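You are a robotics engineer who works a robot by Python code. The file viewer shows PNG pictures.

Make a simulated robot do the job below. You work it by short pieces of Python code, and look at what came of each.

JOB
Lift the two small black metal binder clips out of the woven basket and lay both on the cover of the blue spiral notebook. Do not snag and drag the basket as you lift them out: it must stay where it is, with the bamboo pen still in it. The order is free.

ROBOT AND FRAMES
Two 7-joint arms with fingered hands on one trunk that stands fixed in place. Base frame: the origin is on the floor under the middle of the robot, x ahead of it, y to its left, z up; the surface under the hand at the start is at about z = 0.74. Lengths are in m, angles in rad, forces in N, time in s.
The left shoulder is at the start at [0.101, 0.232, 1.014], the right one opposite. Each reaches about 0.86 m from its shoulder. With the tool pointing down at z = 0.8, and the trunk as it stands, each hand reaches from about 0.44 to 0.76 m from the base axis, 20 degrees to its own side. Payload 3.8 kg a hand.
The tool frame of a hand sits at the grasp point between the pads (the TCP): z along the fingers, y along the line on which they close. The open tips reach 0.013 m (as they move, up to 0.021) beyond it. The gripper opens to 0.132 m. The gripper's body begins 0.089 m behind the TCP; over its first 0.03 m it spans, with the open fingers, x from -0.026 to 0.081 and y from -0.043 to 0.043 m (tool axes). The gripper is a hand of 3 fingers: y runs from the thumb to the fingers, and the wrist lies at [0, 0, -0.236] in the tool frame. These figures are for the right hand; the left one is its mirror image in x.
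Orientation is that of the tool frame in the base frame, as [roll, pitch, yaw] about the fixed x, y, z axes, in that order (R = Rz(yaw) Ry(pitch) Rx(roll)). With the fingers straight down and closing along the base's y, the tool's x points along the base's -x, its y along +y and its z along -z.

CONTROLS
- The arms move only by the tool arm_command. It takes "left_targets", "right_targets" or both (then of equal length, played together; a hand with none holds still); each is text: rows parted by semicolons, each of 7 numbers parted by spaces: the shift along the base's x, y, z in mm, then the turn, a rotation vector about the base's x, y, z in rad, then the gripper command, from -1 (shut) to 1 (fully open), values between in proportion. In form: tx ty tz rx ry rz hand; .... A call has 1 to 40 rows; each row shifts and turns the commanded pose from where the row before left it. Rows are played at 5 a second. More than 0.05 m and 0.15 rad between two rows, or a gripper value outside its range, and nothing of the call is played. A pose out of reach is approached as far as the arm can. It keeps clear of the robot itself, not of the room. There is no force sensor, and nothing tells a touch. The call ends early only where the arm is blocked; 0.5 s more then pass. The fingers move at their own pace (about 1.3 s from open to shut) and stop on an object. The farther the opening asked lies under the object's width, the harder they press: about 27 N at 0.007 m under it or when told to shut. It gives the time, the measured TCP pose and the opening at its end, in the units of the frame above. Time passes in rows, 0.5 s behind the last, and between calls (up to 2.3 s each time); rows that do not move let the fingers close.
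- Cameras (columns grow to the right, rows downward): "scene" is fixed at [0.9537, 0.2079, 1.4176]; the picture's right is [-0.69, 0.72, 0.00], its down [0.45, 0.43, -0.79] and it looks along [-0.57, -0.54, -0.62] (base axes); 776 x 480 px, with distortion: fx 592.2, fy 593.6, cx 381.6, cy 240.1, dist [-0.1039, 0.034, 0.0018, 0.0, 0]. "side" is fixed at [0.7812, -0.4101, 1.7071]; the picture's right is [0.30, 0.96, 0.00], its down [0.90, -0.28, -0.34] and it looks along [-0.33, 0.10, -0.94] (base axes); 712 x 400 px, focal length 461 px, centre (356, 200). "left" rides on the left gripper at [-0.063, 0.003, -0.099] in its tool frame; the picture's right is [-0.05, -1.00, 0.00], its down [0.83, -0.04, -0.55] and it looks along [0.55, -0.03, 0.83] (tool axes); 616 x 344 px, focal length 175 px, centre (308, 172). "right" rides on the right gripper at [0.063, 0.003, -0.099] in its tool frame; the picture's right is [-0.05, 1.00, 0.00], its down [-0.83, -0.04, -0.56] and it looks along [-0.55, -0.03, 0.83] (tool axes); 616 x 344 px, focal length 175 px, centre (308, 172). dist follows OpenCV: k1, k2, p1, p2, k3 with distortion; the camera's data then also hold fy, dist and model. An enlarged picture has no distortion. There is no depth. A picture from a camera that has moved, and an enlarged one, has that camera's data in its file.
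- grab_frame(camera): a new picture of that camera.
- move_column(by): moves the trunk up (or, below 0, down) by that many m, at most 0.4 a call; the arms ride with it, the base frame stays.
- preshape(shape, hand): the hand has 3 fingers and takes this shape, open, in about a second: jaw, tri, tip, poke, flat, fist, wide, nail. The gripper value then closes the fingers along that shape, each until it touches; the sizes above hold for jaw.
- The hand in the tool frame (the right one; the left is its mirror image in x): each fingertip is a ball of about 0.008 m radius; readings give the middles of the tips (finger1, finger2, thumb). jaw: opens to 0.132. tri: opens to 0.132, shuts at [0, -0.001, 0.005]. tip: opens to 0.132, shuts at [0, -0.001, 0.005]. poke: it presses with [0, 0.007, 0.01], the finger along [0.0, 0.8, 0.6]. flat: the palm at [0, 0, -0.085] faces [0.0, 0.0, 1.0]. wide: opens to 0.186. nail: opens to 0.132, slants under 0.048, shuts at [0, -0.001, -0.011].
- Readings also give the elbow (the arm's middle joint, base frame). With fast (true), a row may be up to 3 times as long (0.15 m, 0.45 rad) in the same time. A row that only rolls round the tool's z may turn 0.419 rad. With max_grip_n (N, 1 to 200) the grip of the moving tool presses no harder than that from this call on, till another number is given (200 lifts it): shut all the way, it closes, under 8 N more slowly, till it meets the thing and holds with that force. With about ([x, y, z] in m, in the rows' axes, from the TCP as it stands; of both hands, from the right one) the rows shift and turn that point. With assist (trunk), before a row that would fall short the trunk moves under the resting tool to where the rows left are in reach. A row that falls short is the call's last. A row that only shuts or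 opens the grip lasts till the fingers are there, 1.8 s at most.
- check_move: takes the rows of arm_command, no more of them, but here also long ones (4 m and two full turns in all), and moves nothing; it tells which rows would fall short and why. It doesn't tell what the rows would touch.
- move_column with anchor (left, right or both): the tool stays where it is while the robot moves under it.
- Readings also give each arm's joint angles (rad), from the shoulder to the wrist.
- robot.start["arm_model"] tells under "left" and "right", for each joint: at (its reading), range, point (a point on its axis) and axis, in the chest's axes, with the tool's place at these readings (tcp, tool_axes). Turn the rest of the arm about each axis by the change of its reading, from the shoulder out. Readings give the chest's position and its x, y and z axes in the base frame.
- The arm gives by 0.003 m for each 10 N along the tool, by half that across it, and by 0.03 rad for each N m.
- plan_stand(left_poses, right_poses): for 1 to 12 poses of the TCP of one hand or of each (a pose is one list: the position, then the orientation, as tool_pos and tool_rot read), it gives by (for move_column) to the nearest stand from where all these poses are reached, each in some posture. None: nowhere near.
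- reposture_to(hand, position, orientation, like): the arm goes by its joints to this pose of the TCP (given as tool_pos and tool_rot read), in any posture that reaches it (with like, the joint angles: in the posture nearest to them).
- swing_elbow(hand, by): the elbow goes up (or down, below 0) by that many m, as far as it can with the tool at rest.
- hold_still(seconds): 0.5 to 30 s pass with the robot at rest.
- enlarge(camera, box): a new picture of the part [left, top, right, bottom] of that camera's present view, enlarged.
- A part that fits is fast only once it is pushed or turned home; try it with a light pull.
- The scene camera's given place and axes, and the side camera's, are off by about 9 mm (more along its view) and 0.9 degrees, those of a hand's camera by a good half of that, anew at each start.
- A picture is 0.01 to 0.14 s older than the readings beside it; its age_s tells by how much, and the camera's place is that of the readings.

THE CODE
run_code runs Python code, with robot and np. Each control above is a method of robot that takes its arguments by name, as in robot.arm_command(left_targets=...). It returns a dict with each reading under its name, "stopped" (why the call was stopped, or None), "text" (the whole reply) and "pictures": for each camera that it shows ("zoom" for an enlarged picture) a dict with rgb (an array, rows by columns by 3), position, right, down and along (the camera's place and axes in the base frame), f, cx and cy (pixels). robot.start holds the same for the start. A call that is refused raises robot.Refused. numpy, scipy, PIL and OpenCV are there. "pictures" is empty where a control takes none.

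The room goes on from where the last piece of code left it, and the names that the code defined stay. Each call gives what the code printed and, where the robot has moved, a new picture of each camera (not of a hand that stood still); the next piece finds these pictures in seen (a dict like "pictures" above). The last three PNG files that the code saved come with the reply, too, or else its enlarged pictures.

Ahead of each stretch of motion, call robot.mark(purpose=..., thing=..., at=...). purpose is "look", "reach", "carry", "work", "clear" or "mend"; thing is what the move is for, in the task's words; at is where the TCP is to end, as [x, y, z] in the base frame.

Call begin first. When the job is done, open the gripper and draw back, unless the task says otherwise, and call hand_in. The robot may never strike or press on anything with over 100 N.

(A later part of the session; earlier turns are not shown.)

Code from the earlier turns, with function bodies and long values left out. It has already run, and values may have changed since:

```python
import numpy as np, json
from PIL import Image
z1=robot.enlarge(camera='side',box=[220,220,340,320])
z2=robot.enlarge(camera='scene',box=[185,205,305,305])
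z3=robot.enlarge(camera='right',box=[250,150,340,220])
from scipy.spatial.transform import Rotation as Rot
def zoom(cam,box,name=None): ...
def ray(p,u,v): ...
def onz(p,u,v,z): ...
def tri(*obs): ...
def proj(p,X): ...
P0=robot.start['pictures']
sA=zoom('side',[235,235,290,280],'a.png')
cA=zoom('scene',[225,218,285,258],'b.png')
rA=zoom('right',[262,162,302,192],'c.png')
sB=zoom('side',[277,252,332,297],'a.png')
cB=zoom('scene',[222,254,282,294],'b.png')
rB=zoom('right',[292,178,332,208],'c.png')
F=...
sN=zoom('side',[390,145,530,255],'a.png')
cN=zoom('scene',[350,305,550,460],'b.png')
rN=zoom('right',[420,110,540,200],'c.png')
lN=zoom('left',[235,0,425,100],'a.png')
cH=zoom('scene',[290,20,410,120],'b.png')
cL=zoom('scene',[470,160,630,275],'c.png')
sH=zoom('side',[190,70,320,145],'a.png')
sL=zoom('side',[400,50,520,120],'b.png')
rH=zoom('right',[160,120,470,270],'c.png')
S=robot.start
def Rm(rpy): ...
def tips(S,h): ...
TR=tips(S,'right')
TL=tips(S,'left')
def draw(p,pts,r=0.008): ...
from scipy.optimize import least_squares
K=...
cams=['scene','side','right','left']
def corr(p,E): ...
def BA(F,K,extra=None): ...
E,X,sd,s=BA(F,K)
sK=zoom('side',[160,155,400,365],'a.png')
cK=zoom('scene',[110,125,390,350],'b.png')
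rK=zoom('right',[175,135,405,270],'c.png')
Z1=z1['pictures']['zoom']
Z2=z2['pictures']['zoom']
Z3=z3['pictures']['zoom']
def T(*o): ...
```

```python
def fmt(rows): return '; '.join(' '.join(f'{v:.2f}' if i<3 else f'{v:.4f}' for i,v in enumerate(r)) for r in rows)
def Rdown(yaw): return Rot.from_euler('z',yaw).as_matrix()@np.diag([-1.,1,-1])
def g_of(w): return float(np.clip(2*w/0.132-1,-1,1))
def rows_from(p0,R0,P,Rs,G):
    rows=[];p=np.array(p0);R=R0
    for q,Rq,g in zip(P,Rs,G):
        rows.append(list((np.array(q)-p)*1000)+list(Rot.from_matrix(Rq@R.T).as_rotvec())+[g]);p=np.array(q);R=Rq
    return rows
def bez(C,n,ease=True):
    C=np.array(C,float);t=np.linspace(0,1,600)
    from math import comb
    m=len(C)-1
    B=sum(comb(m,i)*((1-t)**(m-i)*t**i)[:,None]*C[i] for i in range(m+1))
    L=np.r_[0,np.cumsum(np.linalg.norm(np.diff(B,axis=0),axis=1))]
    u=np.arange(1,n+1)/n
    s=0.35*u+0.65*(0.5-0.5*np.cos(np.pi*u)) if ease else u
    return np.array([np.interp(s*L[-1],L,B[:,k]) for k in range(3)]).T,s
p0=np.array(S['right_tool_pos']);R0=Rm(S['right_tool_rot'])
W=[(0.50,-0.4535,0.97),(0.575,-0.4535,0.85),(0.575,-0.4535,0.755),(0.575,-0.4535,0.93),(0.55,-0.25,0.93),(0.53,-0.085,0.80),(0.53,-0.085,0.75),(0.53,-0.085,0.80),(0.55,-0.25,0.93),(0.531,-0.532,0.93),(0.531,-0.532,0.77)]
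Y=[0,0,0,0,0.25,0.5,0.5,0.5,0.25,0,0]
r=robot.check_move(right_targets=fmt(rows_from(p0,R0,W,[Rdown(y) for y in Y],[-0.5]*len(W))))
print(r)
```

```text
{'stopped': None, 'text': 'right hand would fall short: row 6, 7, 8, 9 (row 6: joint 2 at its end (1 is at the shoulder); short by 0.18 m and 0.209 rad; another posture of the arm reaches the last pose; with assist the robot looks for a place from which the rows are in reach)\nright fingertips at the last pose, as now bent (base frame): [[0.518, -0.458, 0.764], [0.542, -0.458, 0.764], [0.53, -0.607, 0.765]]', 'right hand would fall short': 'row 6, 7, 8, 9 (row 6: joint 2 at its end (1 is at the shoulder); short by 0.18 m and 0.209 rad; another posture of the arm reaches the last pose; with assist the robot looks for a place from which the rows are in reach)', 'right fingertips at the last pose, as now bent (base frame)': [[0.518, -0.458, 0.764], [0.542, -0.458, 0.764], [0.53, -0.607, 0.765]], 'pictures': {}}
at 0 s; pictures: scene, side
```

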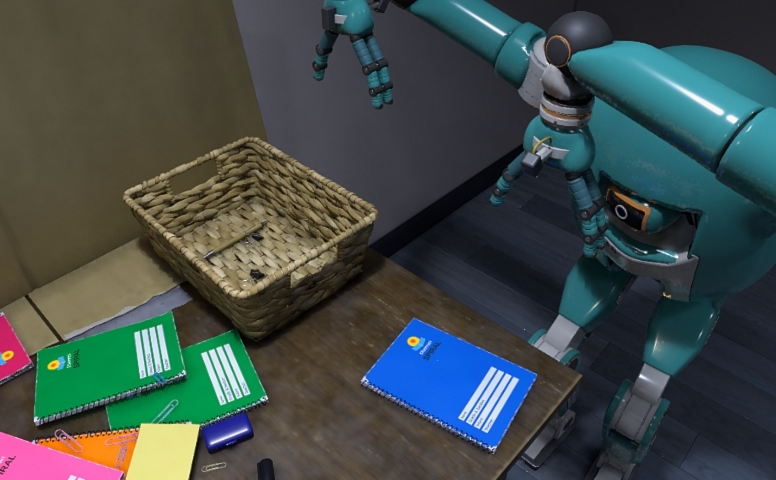

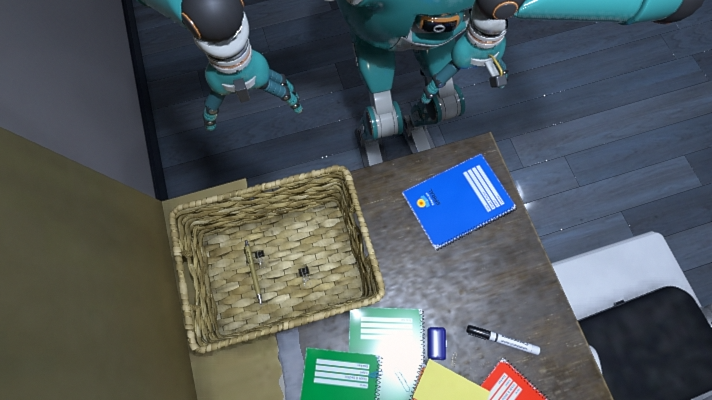

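```python
AM=S['arm_model']
def FK(q,h='right',St=None):
    St=St or S
    m=AM[h];Rc=np.array(St['chest axes']).T;pc=np.array(St['chest position'])
    R=np.eye(3);t=np.zeros(3);pts=[]
    for i in range(7):
        a=np.array(m['axis'][i]);a=a/np.linalg.norm(a);p=np.array(m['point'][i])
        pts.append(pc+Rc@(R@p+t))
        Ri=Rot.from_rotvec(a*(q[i]-m['at'][i])).as_matrix()
        t=R@(p-Ri@p)+t;R=R@Ri
    return pc+Rc@(R@np.array(m['tcp'])+t),Rc@R@np.array(m['tool_axes']).T,np.array(pts)
print(FK(S['right_joint angles']))
rng=np.array(AM['right']['range'])
def IK(p,R,q0,w=0.002,St=None):
    def f(q):
        a,b,_=FK(q,St=St)
        return np.r_[a-p,0.2*Rot.from_matrix(b@R.T).as_rotvec(),w*(q-q0)]
    s=least_squares(f,np.clip(q0,rng[:,0]+1e-3,rng[:,1]-1e-3),bounds=(rng[:,0],rng[:,1]))
    return s.x,np.linalg.norm(s.fun[:6])
rs=np.random.default_rng(0)
for name,p,y in [('B',(0.575,-0.4535,0.755),0),('above',(0.55,-0.4535,0.95),0),('nb',(0.53,-0.1,0.75),0.3)]:
    print(name);out=[]
    for k in range(30):
        q,e=IK(np.array(p),Rdown(y),rs.uniform(rng[:,0],rng[:,1]),w=0.0003)
        if e<1e-3: out.append(q)
    for q in sorted(out,key=lambda q:q[0]): print(np.round(q,2),FK(q)[2][3].round(3),round(float(np.min(np.minimum(q-rng[:,0],rng[:,1]-q))),2))
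```

```text
(array([ 0.3423, -0.453 ,  1.0163]), array([[-1.0001, -0.0003,  0.0014],
       [-0.0004,  1.    ,  0.0007],
       [-0.0014,  0.0007, -1.0001]]), array([[ 0.0706, -0.1743,  0.9916],
       [ 0.0611, -0.2397,  1.0116],
       [ 0.0633, -0.3328,  1.0377],
       [ 0.0935, -0.5452,  1.1139],
       [ 0.1776, -0.5336,  1.1662],
       [ 0.3419, -0.4531,  1.2526],
       [ 0.342 , -0.4531,  1.1976]]))
B
[-1.15  2.38  1.53  1.12  1.84 -1.36 -1.4 ] [ 0.282 -0.474  1.047] 0.0
[-0.84  2.42  1.    1.13 -1.03  1.21  1.67] [ 0.29  -0.457  1.082] 0.14
[-0.82  2.43  0.96  1.13  2.14 -1.2  -1.48] [ 0.291 -0.456  1.084] 0.14
[-0.81  2.43  0.95  1.13 -1.    1.2   1.66] [ 0.291 -0.455  1.085] 0.14
[-0.75  2.45  0.84  1.13 -0.93  1.17  1.64] [ 0.294 -0.449  1.092] 0.11
[-0.69  2.48  0.73  1.13  2.29 -1.13 -1.53] [ 0.297 -0.443  1.1  ] 0.09
[-0.59  2.57  0.47  1.14 -0.63  1.06  1.52] [ 0.306 -0.422  1.117] 0.0
[ 1.23  1.06 -0.05  1.32 -2.18  2.01  1.7 ] [ 0.297 -0.465  0.881] 0.0
[ 1.23  1.06 -0.05  1.32 -2.18  2.01  1.7 ] [ 0.297 -0.465  0.881] 0.0
[ 1.23  1.11 -0.13  1.32 -2.09  1.96  1.74] [ 0.293 -0.474  0.893] 0.05
[ 1.26  1.22 -0.3   1.32  1.21 -1.85 -1.35] [ 0.287 -0.489  0.919] 0.16
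[ 1.72  0.27  1.21  1.34 -0.95 -2.01 -2.55] [ 0.401 -0.237  0.881] 0.0
[1.77 0.26 1.28 1.34 2.12 1.96 0.56] [ 0.405 -0.229  0.892] 0.04
[ 2.23  0.28  1.97  1.34 -1.67 -1.44 -2.7 ] [ 0.422 -0.199  1.027] 0.3
[2.33 0.34 2.13 1.34 1.32 1.32 0.46] [ 0.42  -0.207  1.059] 0.44
[ 2.57  1.34 -2.57  1.33 -0.87  1.03  1.65] [ 0.309 -0.451  1.129] 0.0
[ 2.57  0.58  2.57  1.33 -2.35 -0.99 -2.48] [ 0.398 -0.261  1.137] 0.0
above
[-0.08  2.57  0.26  1.1  -0.6   1.45  1.49] [ 0.254 -0.413  1.197] 0.0
[-0.08  2.57  0.26  1.1  -0.6   1.45  1.49] [ 0.254 -0.413  1.197] 0.0
[ 1.89  1.5  -0.82  1.28  1.59 -2.01 -1.3 ] [ 0.282 -0.497  1.06 ] 0.0
[ 1.89  1.5  -0.82  1.28  1.59 -2.01 -1.3 ] [ 0.282 -0.497  1.06 ] 0.0
[ 1.89  1.5  -0.82  1.28 -1.55  2.01  1.84] [ 0.282 -0.497  1.06 ] 0.0
[ 1.89  1.5  -0.82  1.28 -1.55  2.01  1.84] [ 0.282 -0.497  1.06 ] 0.0
[ 1.97  1.53 -0.96  1.29  1.65 -1.96 -1.3 ] [ 0.277 -0.498  1.071] 0.05
[ 2.01  1.54 -1.01  1.29 -1.47  1.94  1.84] [ 0.276 -0.498  1.075] 0.06
[ 2.09  1.56 -1.13  1.29 -1.43  1.91  1.83] [ 0.272 -0.498  1.085] 0.1
[ 2.17  1.57 -1.25  1.29 -1.4   1.87  1.83] [ 0.269 -0.497  1.093] 0.13
[2.27 0.35 1.4  1.3  1.57 2.01 0.39] [ 0.42  -0.215  1.061] 0.0
[2.28 0.35 1.41 1.3  1.55 2.   0.39] [ 0.42  -0.214  1.063] 0.01
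[2.35 0.34 1.52 1.3  1.45 1.91 0.4 ] [ 0.415 -0.207  1.084] 0.1
[ 2.68  1.56 -2.    1.29  1.95 -1.68 -1.37] [ 0.256 -0.486  1.143] 0.28
nb
[ 1.55  0.68 -0.64  1.7   1.15 -2.01 -0.77] [ 0.381 -0.333  0.871] 0.0
[ 1.55  0.68 -0.64  1.7   1.15 -2.01 -0.77] [ 0.381 -0.333  0.871] 0.0
[ 1.55  0.69 -0.66  1.7  -1.98  2.    2.38] [ 0.382 -0.334  0.874] 0.01
[ 1.61  0.76 -0.76  1.71  1.25 -1.91 -0.73] [ 0.386 -0.346  0.896] 0.1
[ 1.63  0.77 -0.79  1.71 -1.88  1.89  2.42] [ 0.387 -0.348  0.901] 0.12
[ 1.75  0.87 -0.99  1.71 -1.75  1.74  2.46] [ 0.393 -0.362  0.942] 0.27
[ 1.99  0.96 -1.34  1.72 -1.56  1.49  2.48] [ 0.397 -0.367  1.009] 0.51
[ 2.12  0.97 -1.54  1.72 -1.47  1.37  2.47] [ 0.397 -0.362  1.044] 0.53
[ 2.23  0.97 -1.68  1.72  1.74 -1.28 -0.68] [ 0.396 -0.355  1.068] 0.73
[ 2.26  0.97 -1.73  1.72  1.77 -1.25 -0.69] [ 0.395 -0.352  1.075] 0.71
[ 2.37  0.94 -1.88  1.72  1.85 -1.15 -0.72] [ 0.393 -0.34   1.101] 0.6
[ 2.76  0.66 -2.53  1.7  -0.7   0.73  2.09] [ 0.37  -0.244  1.194] 0.04
[ 2.78 -0.4   2.56  1.7   1.33  1.17  0.71] [0.281 0.024 1.096] 0.0
[ 2.78  0.64 -2.57  1.7  -0.64  0.71  2.05] [ 0.367 -0.236  1.197] 0.0
[ 2.78 -0.4   2.57  1.7   1.33  1.17  0.71] [0.281 0.024 1.096] 0.0
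[ 2.78 -0.4   2.57  1.7   1.33  1.17  0.71] [0.281 0.024 1.096] 0.0
at 0 s; pictures: none, as the robot has not moved
```

```python
q0=np.array(S['right_joint angles'])
for tgt in [(0.42,-0.4535,1.0),(0.50,-0.4535,0.98),(0.55,-0.4535,0.96)]:
  for like in ([2.0,1.55,-1.0,1.3,-1.45,1.9,1.83],[2.3,1.55,-1.45,1.3,-1.35,1.8,1.83],[2.6,1.55,-1.9,1.3,-1.2,1.7,1.8]):
    q1,e=IK(np.array(tgt),Rdown(0),np.array(like))
    tr=[FK(q0+(q1-q0)*t) for t in np.linspace(0,1,21)]
    Pt=np.array([a[0] for a in tr]);El=np.array([a[2][3] for a in tr]);Wr=np.array([a[2][5] for a in tr])
    tilt=max(np.degrees(np.arccos(np.clip(-a[1][2,2],-1,1))) for a in tr)
    print(tgt,q1.round(2),round(e,4),'tcp',Pt.min(0).round(3),Pt.max(0).round(3),'elb y',El[:,1].min().round(3),'wr y',Wr[:,1].min().round(3),'tilt',round(tilt))
print(Pt.round(3))
sc=corr(dict(P0['scene'],cam='scene'),E);sd_=corr(dict(P0['side'],cam='side'),E)
print('grey wall base',onz(sd_,135,30,0.0),onz(sd_,163,195,0.0),onz(sc,375,258,0),onz(sc,490,190,0))
```

```text
(0.42, -0.4535, 1.0) [ 2.05  1.91 -0.97  1.72 -1.21  2.01  1.99] 0.0 tcp [ 0.342 -0.454  0.967] [ 0.421 -0.434  1.016] elb y -0.553 wr y -0.466 tilt 5
(0.42, -0.4535, 1.0) [ 2.41  1.91 -1.34  1.73 -1.23  2.    1.99] 0.0 tcp [ 0.342 -0.454  0.964] [ 0.423 -0.431  1.016] elb y -0.553 wr y -0.465 tilt 5
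(0.42, -0.4535, 1.0) [ 2.79  1.91 -1.73  1.73 -1.24  1.99  1.99] 0.0 tcp [ 0.342 -0.454  0.961] [ 0.426 -0.429  1.016] elb y -0.554 wr y -0.466 tilt 5
(0.5, -0.4535, 0.98) [ 2.02  1.67 -0.97  1.46 -1.38  2.    1.91] 0.0 tcp [ 0.342 -0.481  0.934] [ 0.5   -0.451  1.016] elb y -0.559 wr y -0.517 tilt 10
(0.5, -0.4535, 0.98) [ 2.36  1.71 -1.41  1.47 -1.31  1.91  1.89] 0.0 tcp [ 0.342 -0.471  0.927] [ 0.5   -0.438  1.016] elb y -0.558 wr y -0.508 tilt 11
(0.5, -0.4535, 0.98) [ 2.72  1.7  -1.85  1.47 -1.25  1.83  1.87] 0.0 tcp [ 0.342 -0.466  0.916] [ 0.501 -0.421  1.016] elb y -0.558 wr y -0.505 tilt 13
(0.55, -0.4535, 0.96) [ 2.04  1.53 -1.01  1.27 -1.48  1.97  1.83] 0.0 tcp [ 0.342 -0.508  0.9  ] [ 0.55  -0.452  1.016] elb y -0.562 wr y -0.56 tilt 15
(0.55, -0.4535, 0.96) [ 2.32  1.57 -1.44  1.28 -1.35  1.85  1.81] 0.0 tcp [ 0.342 -0.49   0.891] [ 0.55  -0.437  1.016] elb y -0.561 wr y -0.547 tilt 17
(0.55, -0.4535, 0.96) [ 2.63  1.56 -1.89  1.27 -1.22  1.73  1.78] 0.0 tcp [ 0.342 -0.479  0.875] [ 0.55  -0.41   1.016] elb y -0.561 wr y -0.541 tilt 21
[[ 0.342 -0.453  1.016]
 [ 0.345 -0.462  1.005]
 [ 0.349 -0.469  0.991]
 [ 0.355 -0.475  0.977]
 [ 0.363 -0.478  0.962]
 [ 0.373 -0.479  0.946]
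 [ 0.385 -0.477  0.931]
 [ 0.399 -0.473  0.917]
 [ 0.413 -0.466  0.904]
 [ 0.429 -0.458  0.893]
 [ 0.445 -0.448  0.884]
 [ 0.46  -0.438  0.878]
 [ 0.476 -0.429  0.875]
 [ 0.491 -0.42   0.875]
 [ 0.504 -0.414  0.877]
 [ 0.517 -0.41   0.883]
 [ 0.528 -0.41   0.892]
 [ 0.537 -0.414  0.905]
 [ 0.544 -0.423  0.92 ]
 [ 0.549 -0.436  0.939]
 [ 0.55  -0.453  0.96 ]]
grey wall base [-0.8809 -0.9391  0.    ] [-0.0489 -0.9444  0.    ] [-0.2259 -0.965   0.    ] [-0.8861 -0.9144  0.    ]
at 0 s; pictures: none, as the robot has not moved
```

```python
tgt=np.array([0.485,-0.4535,0.99])
q1,e=IK(tgt,Rdown(0),np.array([2.3,1.75,-1.35,1.52,-1.3,1.93,1.9]))
tr=[FK(q0+(q1-q0)*t) for t in np.linspace(0,1,21)]
print(q1.round(2),e,np.array([a[0] for a in tr]).min(0))
def show(r):
    print({k:r[k] for k in ('stopped','clock','right_tool_pos','right_tool_rot','right_width','right_shape','right_fingertips','right_joint angles','right_elbow','chest position') if k in r})
robot.mark(purpose='reach',thing='the binder clip in the middle of the basket',at=[0.575,-0.4535,0.757])
r=robot.preshape(shape='nail',hand='right');show(r)
r=robot.reposture_to(hand='right',position=list(map(float,tgt)),orientation=[np.pi,0,np.pi],like=list(map(float,q1)));show(r)
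last=r
```

```text
[ 2.33  1.74 -1.33  1.51 -1.3   1.95  1.91] 1.0094647238553422e-06 [ 0.3423 -0.4676  0.9387]
{'stopped': None, 'clock': 0.9, 'right_tool_pos': [0.3443, -0.4523, 1.0165], 'right_tool_rot': [3.141, 0.004, 3.141], 'right_width': 0.1317, 'right_shape': 'nail', 'right_fingertips': [[0.0117, 0.0742, 0.005], [-0.0125, 0.0737, 0.0053], [0.0004, -0.0752, 0.0035]], 'right_joint angles': [-1.161, 1.733, 2.272, 1.822, -1.126, 2.011, 2.026], 'right_elbow': [0.0921, -0.5426, 1.1131], 'chest position': [0.0537, -0.0004, 1.0024]}
{'stopped': None, 'clock': 8.0, 'right_tool_pos': [0.4844, -0.4542, 0.99], 'right_tool_rot': [3.141, 0.003, 3.139], 'right_width': 0.1317, 'right_shape': 'nail', 'right_fingertips': [[0.0117, 0.0742, 0.005], [-0.0125, 0.0737, 0.0053], [0.0004, -0.0752, 0.0035]], 'right_joint angles': [2.155, 1.733, -1.131, 1.515, -1.321, 1.974, 1.927], 'right_elbow': [0.2222, -0.5194, 1.1017], 'chest position': [0.0543, 0.0003, 1.005]}
at 8 s; pictures: scene, right, side
```

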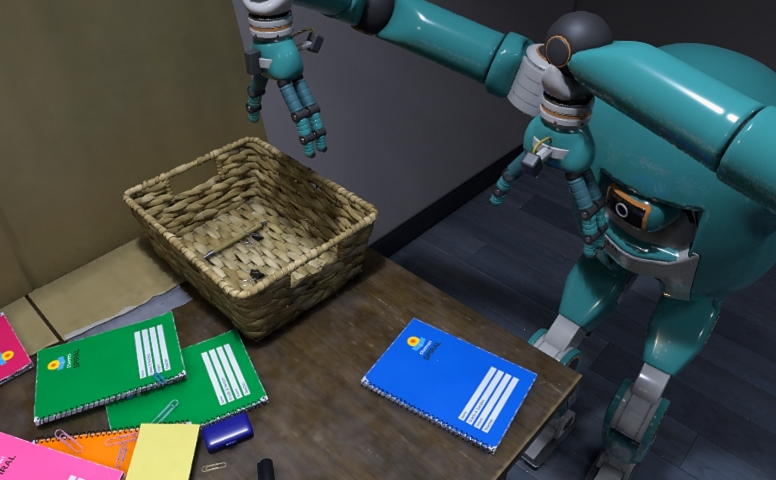

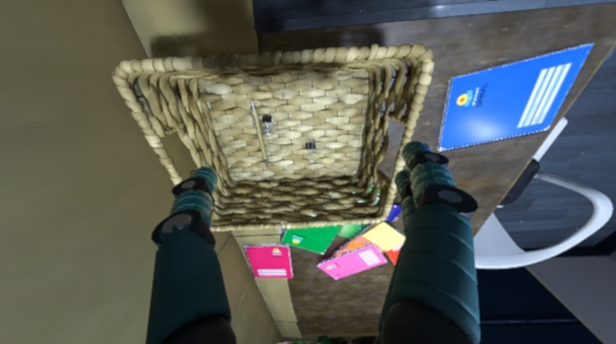

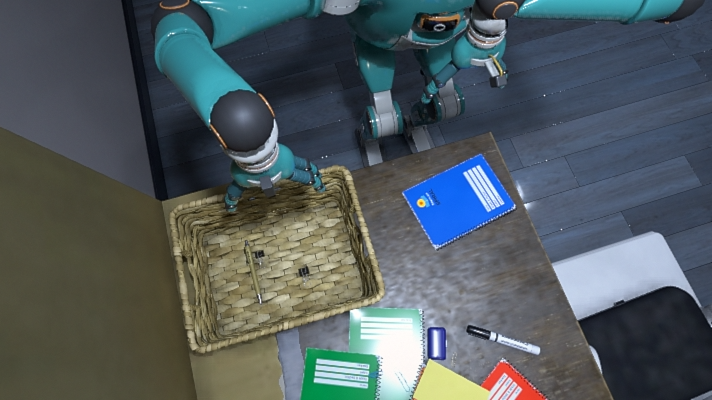

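```python
p0=np.array(last['right_tool_pos']);R0=Rm(last['right_tool_rot'])
W=[(0.575,-0.4535,0.85),(0.575,-0.4535,0.755),(0.575,-0.4535,0.93),(0.55,-0.25,0.93),(0.53,-0.085,0.80),(0.53,-0.085,0.75),(0.53,-0.085,0.80),(0.55,-0.25,0.93),(0.531,-0.532,0.93),(0.531,-0.532,0.77)]
Y=[0,0,0,0.15,0.3,0.3,0.3,0.15,0,0]
print(robot.check_move(right_targets=fmt(rows_from(p0,R0,W,[Rdown(y) for y in Y],[-0.5]*len(W))))['text'])
rA2=zoom('right',[245,108,290,143],'a.png');rA2['cam']='right'
rB2=zoom('right',[290,132,332,164],'b.png');rB2['cam']='right'
for n in X:
    if n[0]=='A': print(n,proj(corr(rA2,E),X[n]))
    if n[0]=='B': print(n,proj(corr(rB2,E),X[n]))
```

```text
every row is in reach
right fingertips at the last pose, as now bent (base frame): [[0.519, -0.457, 0.765], [0.543, -0.457, 0.765], [0.532, -0.606, 0.766]]
Bj- [248.2645 123.4796]
Bj+ [356.8354 116.4572]
Bt- [253.0747 197.8561]
Bt+ [362.4965 192.5701]
Bup [311.98   331.1516]
Blo [311.3126 299.97  ]
Aj- [252.7024  85.3163]
Aj+ [350.2603  79.3507]
At+ [355.3242 149.189 ]
Aup [309.0803 273.1468]
Alo [333.5013 261.7935]
at 8 s; pictures: scene, side, a.png, b.png
```

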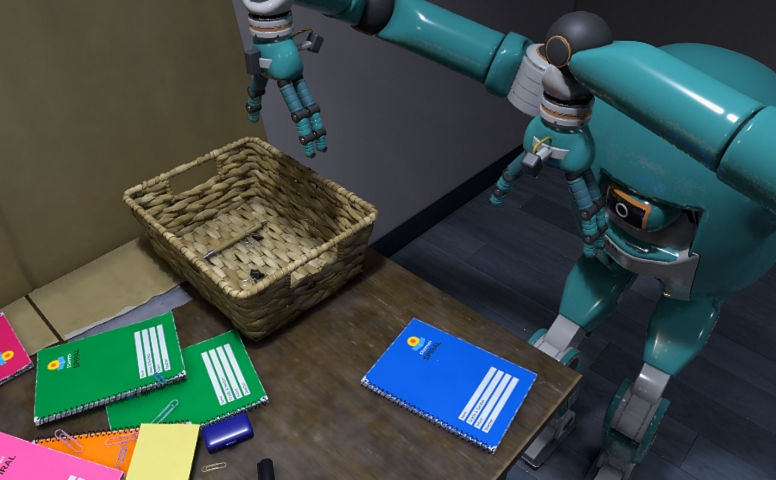

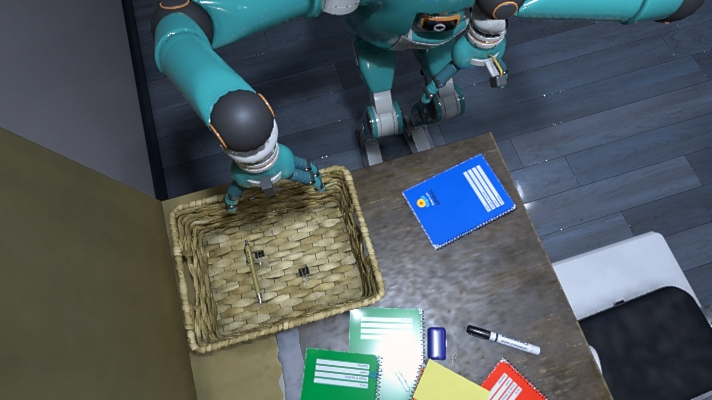

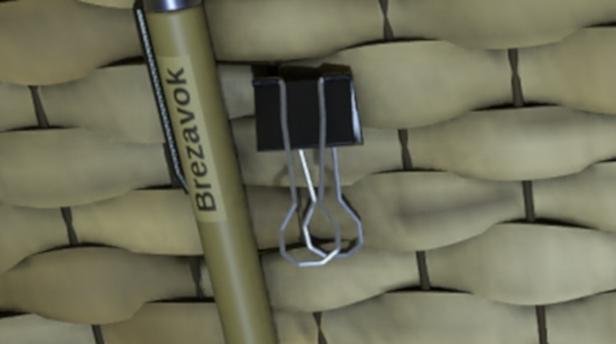

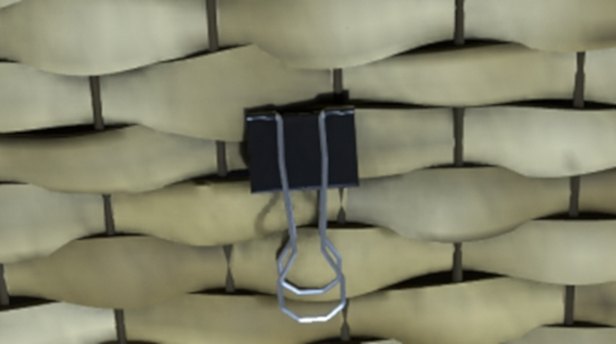

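```python
for n,o in {'Bj-':(rB2,246,119),'Bj+':(rB2,354,111),'Bt-':(rB2,251,192),'Bt+':(rB2,358,185),'Bup':(rB2,312,320),'Blo':(rB2,311,291),
            'Aj-':(rA2,254,82),'Aj+':(rA2,351,77),'At+':(rA2,356,144),'Aup':(rA2,310,264),'Alo':(rA2,335,255)}.items(): F[n].append(o)
E,X,sd,s=BA(F,K)
for n in X:
    if n[0] in 'AB': print(n,X[n])
cmd_p=np.array([0.485,-0.4535,0.99]);cmd_R=Rdown(0)
def go(P,Rs,G,**kw):
    global cmd_p,cmd_R,last
    rows=rows_from(cmd_p,cmd_R,P,Rs,G)
    last=robot.arm_command(right_targets=fmt(rows),**kw)
    cmd_p=np.array(P[-1]);cmd_R=Rs[-1]
    show(last);print('cmd',cmd_p,'err',np.array(last['right_tool_pos'])-cmd_p)
    return last
tB=np.array([0.5745,-0.4535,0.80])
P,sv=bez([cmd_p,(0.56,-0.4535,0.95),(0.5745,-0.4535,0.90),tB],9)
G=np.interp(sv,[0,0.8,1],[1,g_of(0.032),g_of(0.032)])
r=go(P,[Rdown(0)]*len(P),G)
```

```text
Bj- [ 0.5636 -0.4639  0.7557]
Bj+ [ 0.5637 -0.4431  0.7551]
Bt- [ 0.5755 -0.4638  0.7633]
Bt+ [ 0.5757 -0.443   0.7631]
Bup [ 0.5955 -0.4537  0.7802]
Blo [ 0.6041 -0.454   0.7529]
Aj- [ 0.5033 -0.5413  0.7571]
Aj+ [ 0.5035 -0.5225  0.757 ]
At+ [ 0.5144 -0.5222  0.7645]
Aup [ 0.5326 -0.5318  0.7793]
Alo [ 0.5398 -0.5329  0.7551]
{'stopped': None, 'clock': 10.2, 'right_tool_pos': [0.5728, -0.4545, 0.8003], 'right_tool_rot': [3.141, 0.003, 3.139], 'right_width': 0.0338, 'right_shape': 'nail', 'right_fingertips': [[0.0119, 0.0242, -0.0107], [-0.0125, 0.0239, -0.0112], [-0.0003, -0.028, -0.0107]], 'right_joint angles': [1.885, 1.538, -1.312, 1.353, -1.407, 1.52, 1.833], 'right_elbow': [0.2772, -0.5032, 1.0476], 'chest position': [0.0545, -0.0004, 1.0002]}
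cmd [ 0.5745 -0.4535  0.8   ] err [-0.0017 -0.001   0.0003]
at 10 s; pictures: scene, right, side
```

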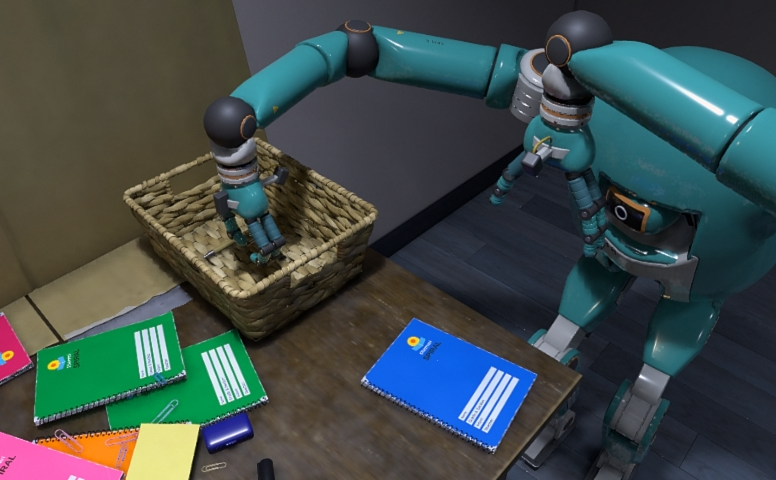

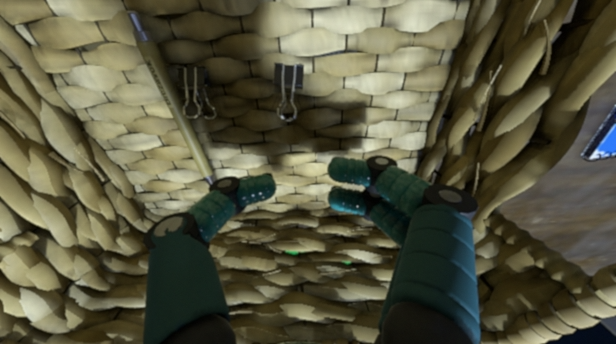

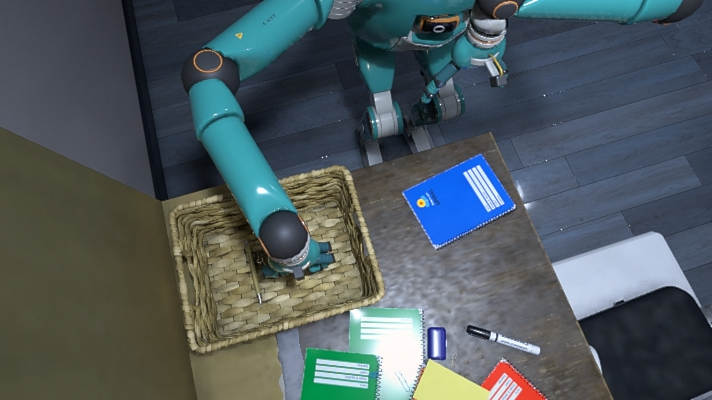

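```python
rB3=zoom('right',[255,55,325,130],'a.png');rB3['cam']='right'
rF=zoom('right',[200,130,410,240],'b.png');rF['cam']='right'
cF=zoom('scene',[215,215,295,285],'c.png');cF['cam']='scene'
TR3=tips(last,'right');print(TR3)
for n in X:
    if n[0]=='B': print(n,proj(corr(rB3,E),X[n]))
for t in TR3: print(proj(corr(rF,E),t),proj(corr(cF,E),t))
```

```text
[[ 0.5609 -0.4303  0.811 ]
 [ 0.5853 -0.4306  0.8116]
 [ 0.573  -0.4825  0.811 ]]
Bj- [329.6121 369.4098]
Bj+ [438.0691 362.1694]
Bt- [334.2889 443.2832]
Bt+ [442.7352 437.2933]
Bup [393.2854 576.5805]
Blo [394.459 535.596]
[422.3953 105.9957] [468.6699 250.8875]
[416.2343 199.461 ] [382.9992 297.3908]
[181.7476 166.3027] [292.7   179.681]
at 10 s; pictures: a.png, b.png, c.png
```

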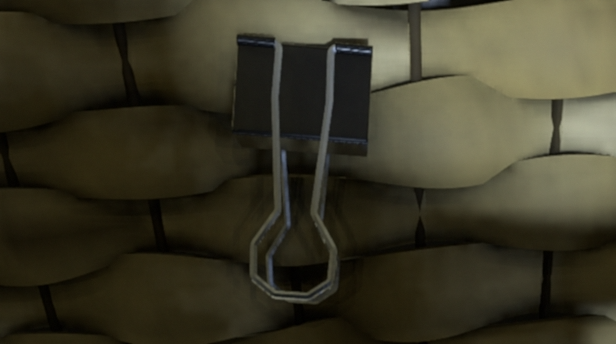

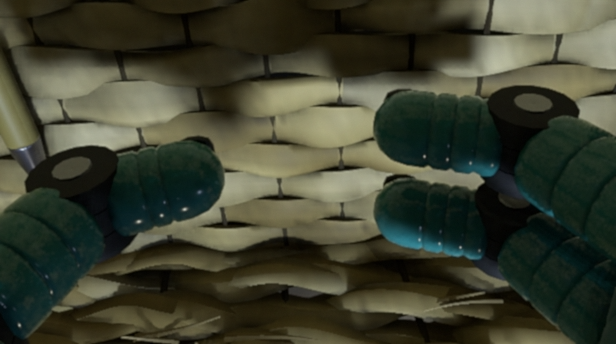

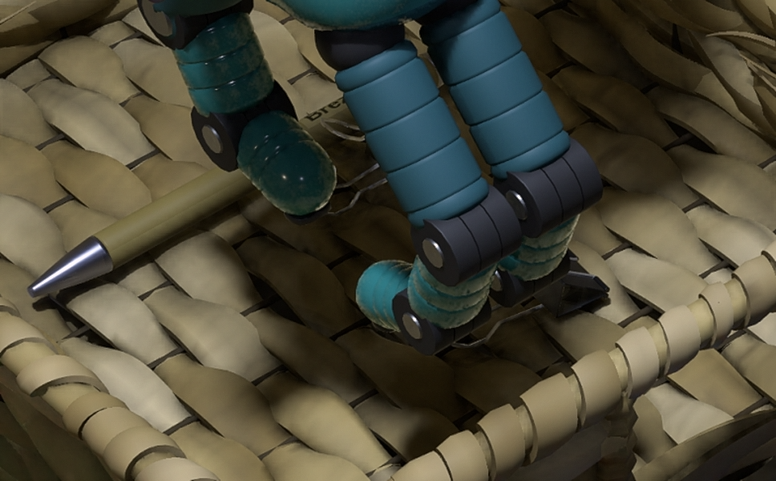

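```python
rB4=zoom('right',[255,55,325,130]);rB4['cam']='right'
print('same as before?',np.abs(rB4['rgb'].astype(int)-rB3['rgb']).mean())
cB3=zoom('scene',[250,240,310,280],'a.png');cB3['cam']='scene'
rA3=zoom('right',[150,50,240,130],'b.png');rA3['cam']='right'
for n in X:
    if n[0]=='A': print(n,proj(corr(rA3,E),X[n]))
for n,uv,z in [('j-',(237,42),0.7557),('j+',(372,50),0.7551),('t-',(233,130),0.7633),('t+',(368,141),0.7631),('up',(293,295),0.780)]:
    print(n,onz(corr(rB3,E),*uv,z))
a=robot.grab_frame(camera='side')['pictures']['side']['rgb'];b=robot.grab_frame(camera='scene')['pictures']['scene']['rgb']
d1=np.abs(a.astype(int)-P0['side']['rgb']).clip(0,80)*3;d2=np.abs(b.astype(int)-P0['scene']['rgb']).clip(0,80)*3
Image.fromarray(np.vstack([d1,d2[:,:712]]).astype('uint8')).save('c.png')
```

```text
same as before? 3.9544573643410854
Aj- [223.5396  48.7856]
Aj+ [336.9045  41.4816]
At+ [341.7585 121.9482]
Aup [280.8905 264.3476]
Alo [364.4298 270.7249]
j- [ 0.5095 -0.4725  0.7557]
j+ [ 0.512  -0.4517  0.7551]
t- [ 0.5209 -0.4738  0.7633]
t+ [ 0.5238 -0.4531  0.7631]
up [ 0.542  -0.4655  0.78  ]
at 10 s; pictures: a.png, b.png, c.png
```

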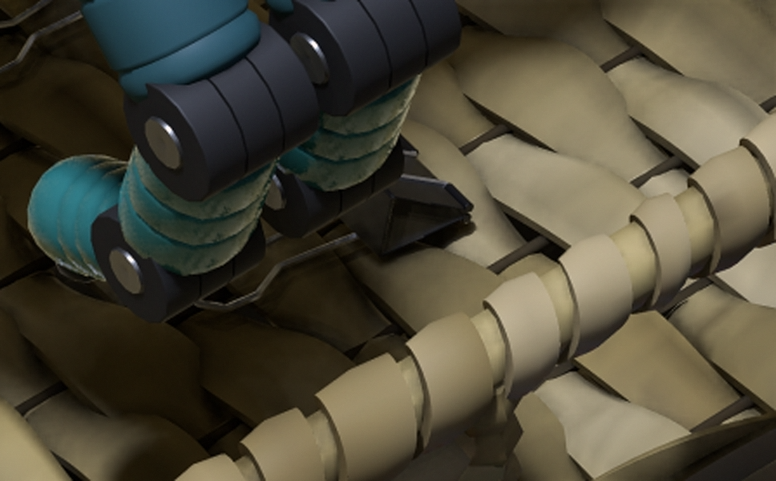

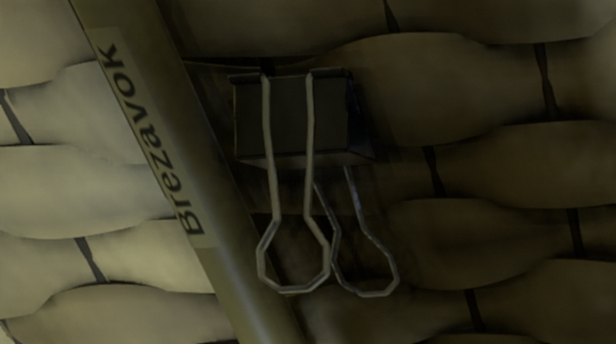

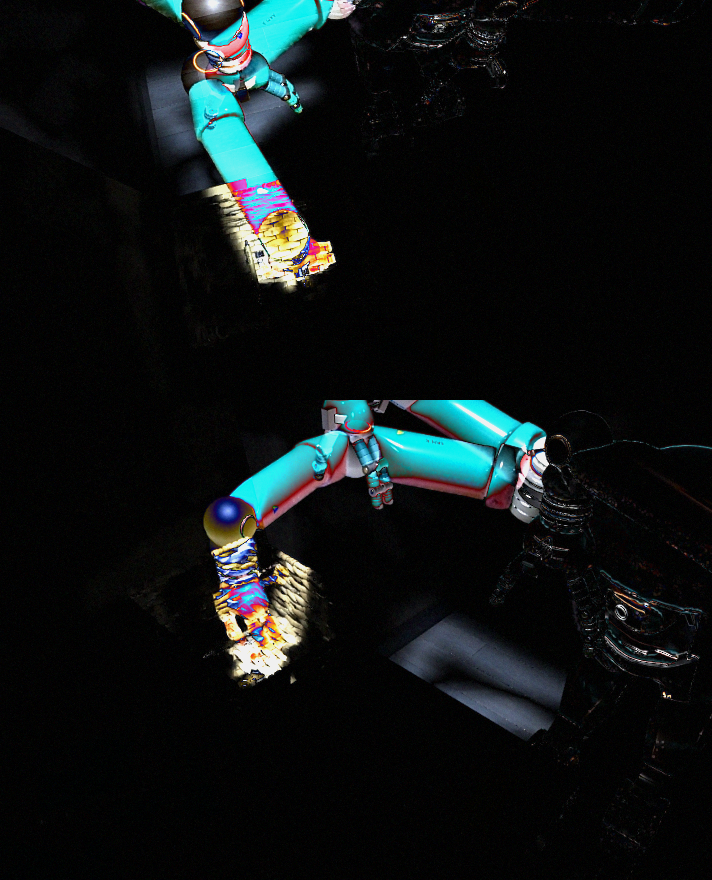

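```python
for p,St in ((rA,S),(rB3,last)):
    R=Rm(St['right_tool_rot']);print(R.T@(p['position']-np.array(St['right_tool_pos'])),R.T@p['along'],R.T@p['right'],p['f'])
print(rA2['position'],rA2['along'],rB3['position'],rB3['along'])
print(E)
for n,o in {'Aj-':(rA3,229,79),'Aj+':(rA3,345,73),'At+':(rA3,349,149),'Aup':(rA3,293,292),'Alo':(rA3,374,295)}.items(): F[n].append(o)
F['Cj+']=[(rB3,372,50),(cB3,471,208)]
F['Ct+']=[(rB3,368,141),(cB3,394,198)]
F['Cb+']=[(rB3,367,155),(cB3,384,255)]
K+=[(rF,412,128,TR3[0]),(rF,409,212,TR3[1]),(rF,187,177,TR3[2]),(cF,383,287,TR3[1]),(cF,301,180,TR3[2])]
E,X,sd,s=BA(F,K)
print(E,s.cost)
for n in X:
    print(n,X[n],[ (proj(corr(p,E),X[n])-[u,v]).round(0).tolist() for p,u,v in F[n]])
for p,u,v,Xk in K: print(p['cam'],((proj(corr(p,E),Xk)-[u,v])*((Xk-p['position'])@p['along'])/p['f']*1000).round(1))
```

```text
[ 0.0642  0.0027 -0.0994] [-0.554  -0.0281  0.8321] [-0.0508  0.9987 -0.0002] 2006.7
[ 0.061   0.0036 -0.0994] [-0.5533 -0.0282  0.8325] [-0.0505  0.9987  0.0001] 802.7
[ 0.4216 -0.4503  1.0885] [ 0.5539 -0.0295 -0.8321] [ 0.5115 -0.4508  0.8995] [ 0.5557 -0.0291 -0.8309]
{'scene': array([-0.0078,  0.01  , -0.001 , -0.0004,  0.0044,  0.0087]), 'side': array([0.0032, 0.0038, 0.0095, 0.0031, 0.0006, 0.0005]), 'right': array([ 0.0026, -0.0026, -0.0044,  0.0097, -0.0105,  0.0082]), 'left': array([ 0.005 , -0.0045, -0.0022,  0.0035,  0.0052, -0.0008])}
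{'scene': array([-0.0043,  0.0052, -0.0019, -0.0061,  0.0001,  0.0089]), 'side': array([ 0.0004,  0.0005,  0.0076, -0.0014,  0.0052, -0.0031]), 'right': array([ 0.0023, -0.0062, -0.005 , -0.0052, -0.0063,  0.0104]), 'left': array([ 0.0039, -0.0051, -0.0046,  0.0043,  0.0047, -0.0012])} 94.03521770079965
Bj- [ 0.5658 -0.4626  0.7568] [[-1.0, 1.0], [-0.0, -2.0], [-0.0, -5.0], [1.0, 3.0]]
Bj+ [ 0.5658 -0.4418  0.7561] [[0.0, -1.0], [-4.0, -2.0], [-0.0, -7.0], [2.0, 2.0]]
Bt- [ 0.5777 -0.4625  0.7644] [[0.0, 0.0], [-1.0, -2.0], [-1.0, -6.0], [1.0, 3.0]]
Bt+ [ 0.5778 -0.4417  0.7641] [[-2.0, -2.0], [-3.0, -1.0], [-1.0, -8.0], [3.0, 3.0]]
Bup [ 0.5978 -0.4525  0.7819] [[-0.0, -2.0], [3.0, 1.0], [-2.0, -3.0], [0.0, 9.0]]
Blo [ 0.6065 -0.4527  0.7545] [[1.0, -2.0], [0.0, -1.0], [-1.0, -6.0], [0.0, 5.0]]
Aj- [ 0.5059 -0.5402  0.7576] [[1.0, 2.0], [2.0, 1.0], [-1.0, 0.0], [-1.0, 5.0], [1.0, -3.0]]
Aj+ [ 0.5063 -0.5213  0.7573] [[1.0, 3.0], [-2.0, 1.0], [1.0, -1.0], [0.0, 5.0], [-0.0, -3.0]]
At+ [ 0.5168 -0.521   0.765 ] [[-1.0, 0.0], [-1.0, -1.0], [2.0, -3.0], [-0.0, 5.0], [-0.0, -1.0]]
Aup [ 0.5351 -0.5306  0.7796] [[-1.0, -1.0], [7.0, 7.0], [0.0, -2.0], [1.0, 8.0], [-2.0, 0.0]]
Alo [ 0.5426 -0.5315  0.7558] [[1.0, 0.0], [3.0, 3.0], [1.0, -1.0], [0.0, 7.0], [-2.0, -1.0]]
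N1 [ 0.4643 -0.1997  0.7484] [[-2.0, -1.0], [1.0, -0.0], [-0.0, -1.0]]
N2 [0.4306 0.0019 0.7515] [[-0.0, 0.0], [1.0, 0.0], [0.0, 1.0], [-0.0, 1.0]]
N4 [ 0.6063 -0.1745  0.7489] [[-0.0, 0.0], [0.0, -0.0]]
L1 [ 0.4624 -0.0546  0.7515] [[1.0, 0.0], [1.0, -0.0], [1.0, -0.0], [-0.0, -1.0]]
L2 [ 0.4555 -0.0125  0.7516] [[-0.0, 0.0], [0.0, -0.0], [-0.0, 0.0], [-0.0, 0.0]]
L3 [ 0.5636 -0.0364  0.7507] [[1.0, -0.0], [-0.0, -0.0], [-0.0, -0.0]]
L4 [0.5565 0.0056 0.7534] [[2.0, -1.0], [0.0, -0.0], [-1.0, 0.0]]
logo [ 0.5022 -0.1691  0.7498] [[0.0, -0.0], [-0.0, 0.0]]
Cj+ [ 0.5108 -0.4512  0.7549] [[0.0, -0.0], [-1.0, 0.0]]
Ct+ [ 0.5224 -0.4527  0.7631] [[-0.0, 0.0], [0.0, 0.0]]
Cb+ [ 0.5256 -0.4532  0.7541] [[0.0, -1.0], [-3.0, -0.0]]
scene [ 0.3 -1.2]
scene [-0.4 -0.6]
scene [ 0.1 -2.2]
scene [-0.2  2. ]
scene [-2.5  0.4]
scene [0.9 0.2]
side [0.5 1.3]
side [-1.8 -1.3]
side [ 0.9 -0.3]
side [-0.7  2.6]
right [-0.4  0.3]
right [0.2 0.2]
right [0.1 1.1]
right [ 1.8 -2.4]
right [ 1.3 -1.2]
right [-1.1 -0.4]
scene [0.9 1.9]
scene [-0.9 -0.7]
at 10 s; pictures: none, as the robot has not moved
```

```python
def tcp_from(p,St,h='right'):
    R=Rm(St[h+'_tool_rot']);off=np.array([0.063 if h=='right' else -0.063,0.003,-0.099])
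    return np.array(p['position'])-R@off
def tips2(p,St,h='right'): return tcp_from(p,St,h)+np.array(St[h+'_fingertips'])@Rm(St[h+'_tool_rot']).T
print(tcp_from(rA,S),FK(S['right_joint angles'])[0],tcp_from(lN,S,'left'),FK(S['left_joint angles'],'left')[0],tcp_from(rB3,last),FK(last['right_joint angles'],St=last)[0])
TR=tips2(rA,S);TL=tips2(lN,S,'left');TR3=tips2(rB3,last)
K=[(cH,566,385,TR[0]),(cH,517,407,TR[1]),(cH,243,271,TR[2]),(cL,551,383,TL[0]),(cL,597,350,TL[1]),(cL,158,174,TL[2]),
(sH,583,206,TR[1]),(sH,121,297,TR[2]),(sL,157,283,TL[2]),(sL,591,195,TL[0]),(rH,508,89,TR[0]),(rH,88,141,TR[2]),(rH,487,143,TR[1]),
(rF,412,128,TR3[0]),(rF,409,212,TR3[1]),(rF,187,177,TR3[2]),(cF,383,287,TR3[1]),(cF,301,180,TR3[2])]
E,X,sd,s=BA(F,K)
print(E,s.cost)
for n in X:
    print(n,X[n],[ (proj(corr(p,E),X[n])-[u,v]).round(0).tolist() for p,u,v in F[n]])
for p,u,v,Xk in K: print(p['cam'],((proj(corr(p,E),Xk)-[u,v])*((Xk-p['position'])@p['along'])/p['f']*1000).round(1))
for n,uv,z in [('j-',(237,42),X['Cj+'][2]+.0005),('j+',(372,50),X['Cj+'][2]),('t-',(233,130),X['Ct+'][2]+.0005),('t+',(368,141),X['Ct+'][2]),('up',(293,295),X['Ct+'][2]+.0175)]:
    print(n,onz(corr(rB3,E),*uv,z))
```

```text
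[ 0.3431 -0.4526  1.0169] [ 0.3423 -0.453   1.0163] [ 0.3648 -0.064   0.9528] [ 0.3648 -0.0657  0.9523] [ 0.5748 -0.4539  0.8007] [ 0.5731 -0.4547  0.8005]
{'scene': array([-0.0038,  0.004 , -0.0049, -0.0067,  0.0003,  0.0088]), 'side': array([ 0.0001, -0.0014,  0.0054, -0.0026,  0.0057, -0.004 ]), 'right': array([ 0.0026, -0.0058, -0.0059, -0.0048, -0.0064,  0.0095]), 'left': array([ 0.0032, -0.0043, -0.0049,  0.004 ,  0.0044, -0.0014])} 93.59208247786913
Bj- [ 0.5657 -0.4624  0.7574] [[-1.0, 1.0], [-0.0, -2.0], [-1.0, -5.0], [2.0, 3.0]]
Bj+ [ 0.5657 -0.4416  0.7566] [[0.0, -0.0], [-3.0, -2.0], [-1.0, -7.0], [2.0, 2.0]]
Bt- [ 0.5776 -0.4623  0.765 ] [[0.0, 0.0], [-0.0, -2.0], [-1.0, -6.0], [1.0, 3.0]]
Bt+ [ 0.5777 -0.4415  0.7647] [[-2.0, -1.0], [-3.0, -1.0], [-1.0, -8.0], [3.0, 3.0]]
Bup [ 0.5978 -0.4522  0.7825] [[0.0, -2.0], [4.0, 1.0], [-2.0, -3.0], [0.0, 9.0]]
Blo [ 0.6065 -0.4524  0.7551] [[2.0, -1.0], [0.0, -1.0], [-2.0, -6.0], [0.0, 6.0]]
Aj- [ 0.5058 -0.5401  0.7584] [[1.0, 2.0], [2.0, -0.0], [-1.0, 0.0], [-1.0, 6.0], [1.0, -3.0]]
Aj+ [ 0.5061 -0.5212  0.758 ] [[1.0, 3.0], [-2.0, 0.0], [1.0, -1.0], [0.0, 5.0], [-0.0, -3.0]]
At+ [ 0.5167 -0.5209  0.7657] [[-1.0, 0.0], [-1.0, -1.0], [2.0, -3.0], [-0.0, 5.0], [0.0, -1.0]]
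Aup [ 0.5349 -0.5305  0.7803] [[-0.0, -1.0], [7.0, 7.0], [-0.0, -2.0], [1.0, 8.0], [-2.0, -0.0]]
Alo [ 0.5425 -0.5314  0.7565] [[1.0, 0.0], [3.0, 3.0], [0.0, -1.0], [0.0, 7.0], [-2.0, -1.0]]
N1 [ 0.4637 -0.199   0.7488] [[-2.0, -1.0], [1.0, 0.0], [-0.0, -1.0]]
N2 [0.43   0.0029 0.7516] [[-0.0, 1.0], [0.0, 1.0], [0.0, 1.0], [0.0, 1.0]]
N4 [ 0.6062 -0.1737  0.7494] [[-0.0, 1.0], [0.0, -0.0]]
L1 [ 0.4619 -0.0537  0.7517] [[0.0, 1.0], [1.0, -0.0], [1.0, -0.0], [0.0, -1.0]]
L2 [ 0.4549 -0.0116  0.7517] [[-0.0, 1.0], [-0.0, 0.0], [-0.0, 0.0], [0.0, -0.0]]
L3 [ 0.5632 -0.0354  0.7509] [[1.0, 0.0], [-1.0, -0.0], [0.0, -1.0]]
L4 [0.5561 0.0066 0.7535] [[1.0, -0.0], [0.0, -0.0], [-1.0, -0.0]]
logo [ 0.5017 -0.1684  0.7502] [[0.0, -0.0], [-0.0, 0.0]]
Cj+ [ 0.5106 -0.4511  0.7554] [[0.0, -0.0], [-1.0, 0.0]]
Ct+ [ 0.5222 -0.4524  0.7637] [[-0.0, 0.0], [0.0, 0.0]]
Cb+ [ 0.5254 -0.453   0.7547] [[0.0, -1.0], [-3.0, -0.0]]
scene [ 0.3 -0.7]
scene [-0.4 -0.2]
scene [ 0.5 -1.6]
scene [0.4 1.3]
scene [-1.9 -0.2]
scene [ 2.  -0.3]
side [0.1 1.4]
side [-1.8 -1.4]
side [ 1.2 -1.6]
side [-0.8  1.4]
right [-1.  -0.8]
right [-0.4 -1. ]
right [-0.5  0. ]
right [ 1.9 -0.9]
right [1.4 0. ]
right [-0.2  0.8]
scene [-0.4  3.3]
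scene [-2.2  0.7]
j- [ 0.5082 -0.4718  0.7559]
j+ [ 0.5106 -0.4511  0.7554]
t- [ 0.5193 -0.473   0.7642]
t+ [ 0.5222 -0.4525  0.7637]
up [ 0.5399 -0.4648  0.7812]
at 10 s; pictures: none, as the robot has not moved
```

```python
print('rim near -y',T((sK,155,106),(cK,396,35),(rK,52,84)))
print('rim near +y',T((sK,478,29),(cK,654,191),(rK,564,62)))
for uv in [(240,80),(300,67),(360,51),(420,36)]: print('side rim centre',onz(corr(sK,E),*uv,0.871),'inner',onz(corr(sK,E),uv[0]+2,uv[1]+7,0.871))
for uv in [(220,73),(300,68),(400,63)]: print('hand rim centre',onz(corr(rK,E),*uv,0.871))
cC=zoom('scene',[205,140,315,225],'a.png');cC['cam']='scene'
cLC=zoom('scene',[505,115,595,185],'b.png');cLC['cam']='scene'
# finger geometry in tool frame
Rt=Rm(last['right_tool_rot']);tp=tcp_from(rB3,last)
def on_toolx(p,u,v,x):
    o,d=ray(corr(p,E),u,v);o=Rt.T@(o-tp);d=Rt.T@d;return o+d*(x-o[0])/d[0]
print('DIP f1',on_toolx(rF,533,102,0.022),'nail',on_toolx(rF,388,93,0.016),'thumb DIP',on_toolx(rF,70,168,0.011),'nail',on_toolx(rF,208,140,0.004))
# left camera body corners
tl=tcp_from(lN,S,'left');Rl=Rm(S['left_tool_rot'])
for uv in [(541,211),(621,196),(528,160),(612,142)]:
    for z in (1.055,1.075):
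        print(uv,z,Rl.T@(onz(corr(sL,E),*uv,z)-tl))
```

```text
rim near -y (array([ 0.4163, -0.6514,  0.8735]), [0.0009354110503439981, 0.0008951878736391625, 0.0005897421332411459])
rim near +y (array([ 0.4255, -0.3202,  0.8677]), [0.0011504113197469685, 0.0009967045825132078, 0.000925494349929405])
side rim centre [ 0.4119 -0.5653  0.871 ] inner [ 0.4198 -0.5649  0.871 ]
side rim centre [ 0.4157 -0.5046  0.871 ] inner [ 0.4237 -0.5043  0.871 ]
side rim centre [ 0.4164 -0.4423  0.871 ] inner [ 0.4245 -0.4422  0.871 ]
side rim centre [ 0.4182 -0.3794  0.871 ] inner [ 0.4263 -0.3795  0.871 ]
hand rim centre [ 0.4166 -0.5422  0.871 ]
hand rim centre [ 0.4161 -0.4901  0.871 ]
hand rim centre [ 0.4165 -0.4261  0.871 ]
DIP f1 [ 0.022   0.0418 -0.021 ] nail [ 0.016   0.0178 -0.0044] thumb DIP [ 0.011  -0.0474 -0.019 ] nail [ 0.004  -0.0239 -0.0011]
(541, 211) 1.055 [-0.0689 -0.0006 -0.1023]
(541, 211) 1.075 [-0.0795 -0.0112 -0.1223]
(621, 196) 1.055 [-0.071   0.0235 -0.1023]
(621, 196) 1.075 [-0.0815  0.0121 -0.1223]
(528, 160) 1.055 [-0.0519  0.0025 -0.1023]
(528, 160) 1.075 [-0.063  -0.0082 -0.1223]
(612, 142) 1.055 [-0.0533  0.0283 -0.1023]
(612, 142) 1.075 [-0.0644  0.0168 -0.1223]
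at 10 s; pictures: a.png, b.png
```

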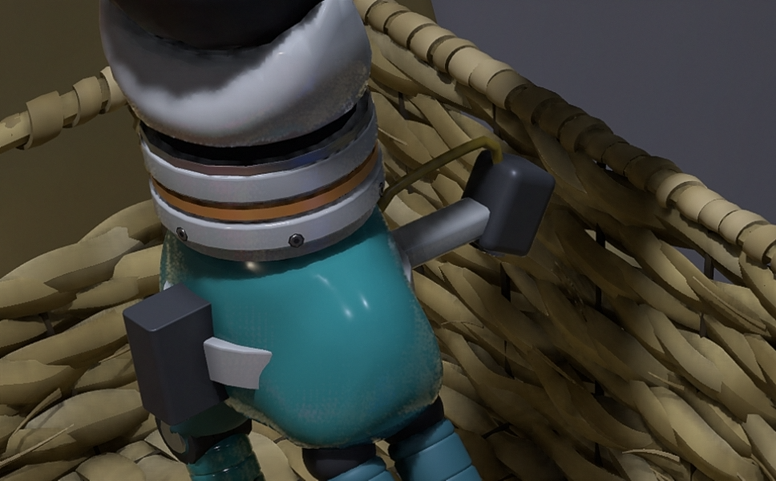

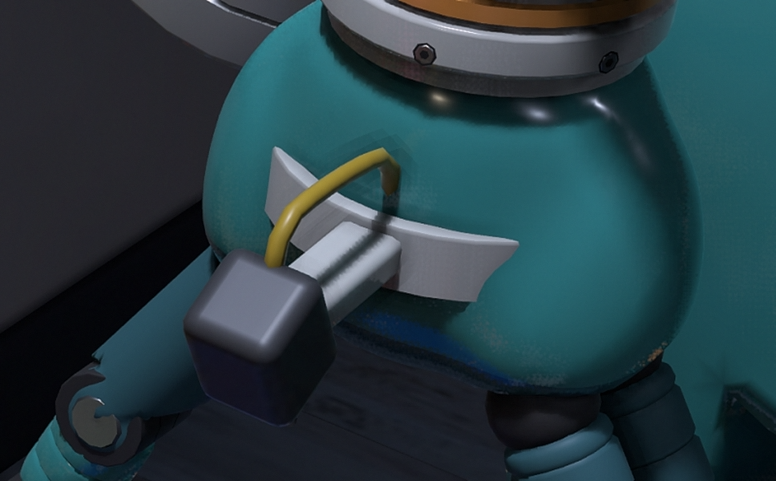

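```python
def pinchR(psi,w_obj,lean):
    d=w_obj+0.016;a=np.arcsin(0.0123/d)
    ax=np.array([-np.sin(psi),np.cos(psi),0])
    return Rot.from_rotvec(ax*lean).as_matrix()@Rdown(psi+a)
psiB=np.radians(-6.5)
RB=pinchR(psiB,0.021,np.radians(10))
cBpt=np.array([0.5200,-0.4627,0.762])
mid_t=np.array([-0.0062,-0.001,0.009])
gB=cBpt-RB@mid_t;print(gB,Rot.from_matrix(RB).as_euler('xyz'))
hov=gB+[0.002,0,0.032]
from scipy.spatial.transform import Slerp
def slerp(Ra,Rb,s): return list(Slerp([0,1],Rot.from_matrix([Ra,Rb]))(np.clip(s,0,1)).as_matrix())
P,sv=bez([cmd_p,(0.545,-0.459,0.815),hov],7)
Rs=slerp(cmd_R,RB,sv);G=np.interp(np.arange(1,8),[0,5,7],[1,g_of(0.028),g_of(0.028)])
print(robot.check_move(right_targets=fmt(rows_from(cmd_p,cmd_R,P,Rs,G)))['text'])
robot.mark(purpose='reach',thing='the free binder clip in the basket',at=[float(v) for v in gB])
show(robot.preshape(shape='tip',hand='right'))
r=go(P,Rs,G)
```

```text
[ 0.5154 -0.4633  0.7719] [ 3.083  -0.1645 -2.9113]
every row is in reach
right fingertips at the last pose, as now bent (base frame): [[0.503, -0.446, 0.819], [0.526, -0.44, 0.815], [0.525, -0.491, 0.812]]
{'stopped': None, 'clock': 11.2, 'right_tool_pos': [0.5729, -0.4543, 0.8003], 'right_tool_rot': [3.141, 0.003, 3.139], 'right_width': 0.1311, 'right_shape': 'tip', 'right_fingertips': [[0.0121, 0.0742, 0.0059], [-0.0121, 0.0741, 0.006], [0.0004, -0.0748, 0.0046]], 'right_joint angles': [1.883, 1.538, -1.311, 1.353, -1.407, 1.52, 1.833], 'right_elbow': [0.2772, -0.5032, 1.0476], 'chest position': [0.0547, -0.0004, 1.0002]}
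{'stopped': None, 'clock': 13.0, 'right_tool_pos': [0.5171, -0.4635, 0.8035], 'right_tool_rot': [3.081, -0.162, -2.909], 'right_width': 0.0355, 'right_shape': 'tip', 'right_fingertips': [[0.0112, 0.0232, 0.0051], [-0.0121, 0.0236, 0.0048], [-0.0001, -0.0298, 0.004]], 'right_joint angles': [1.862, 1.593, -1.306, 1.393, -1.332, 1.674, 1.587], 'right_elbow': [0.2635, -0.5138, 1.0506], 'chest position': [0.0547, -0.0004, 1.0002]}
cmd [ 0.5174 -0.4633  0.8039] err [-0.0003 -0.0002 -0.0004]
at 13 s; pictures: scene, right, side
```

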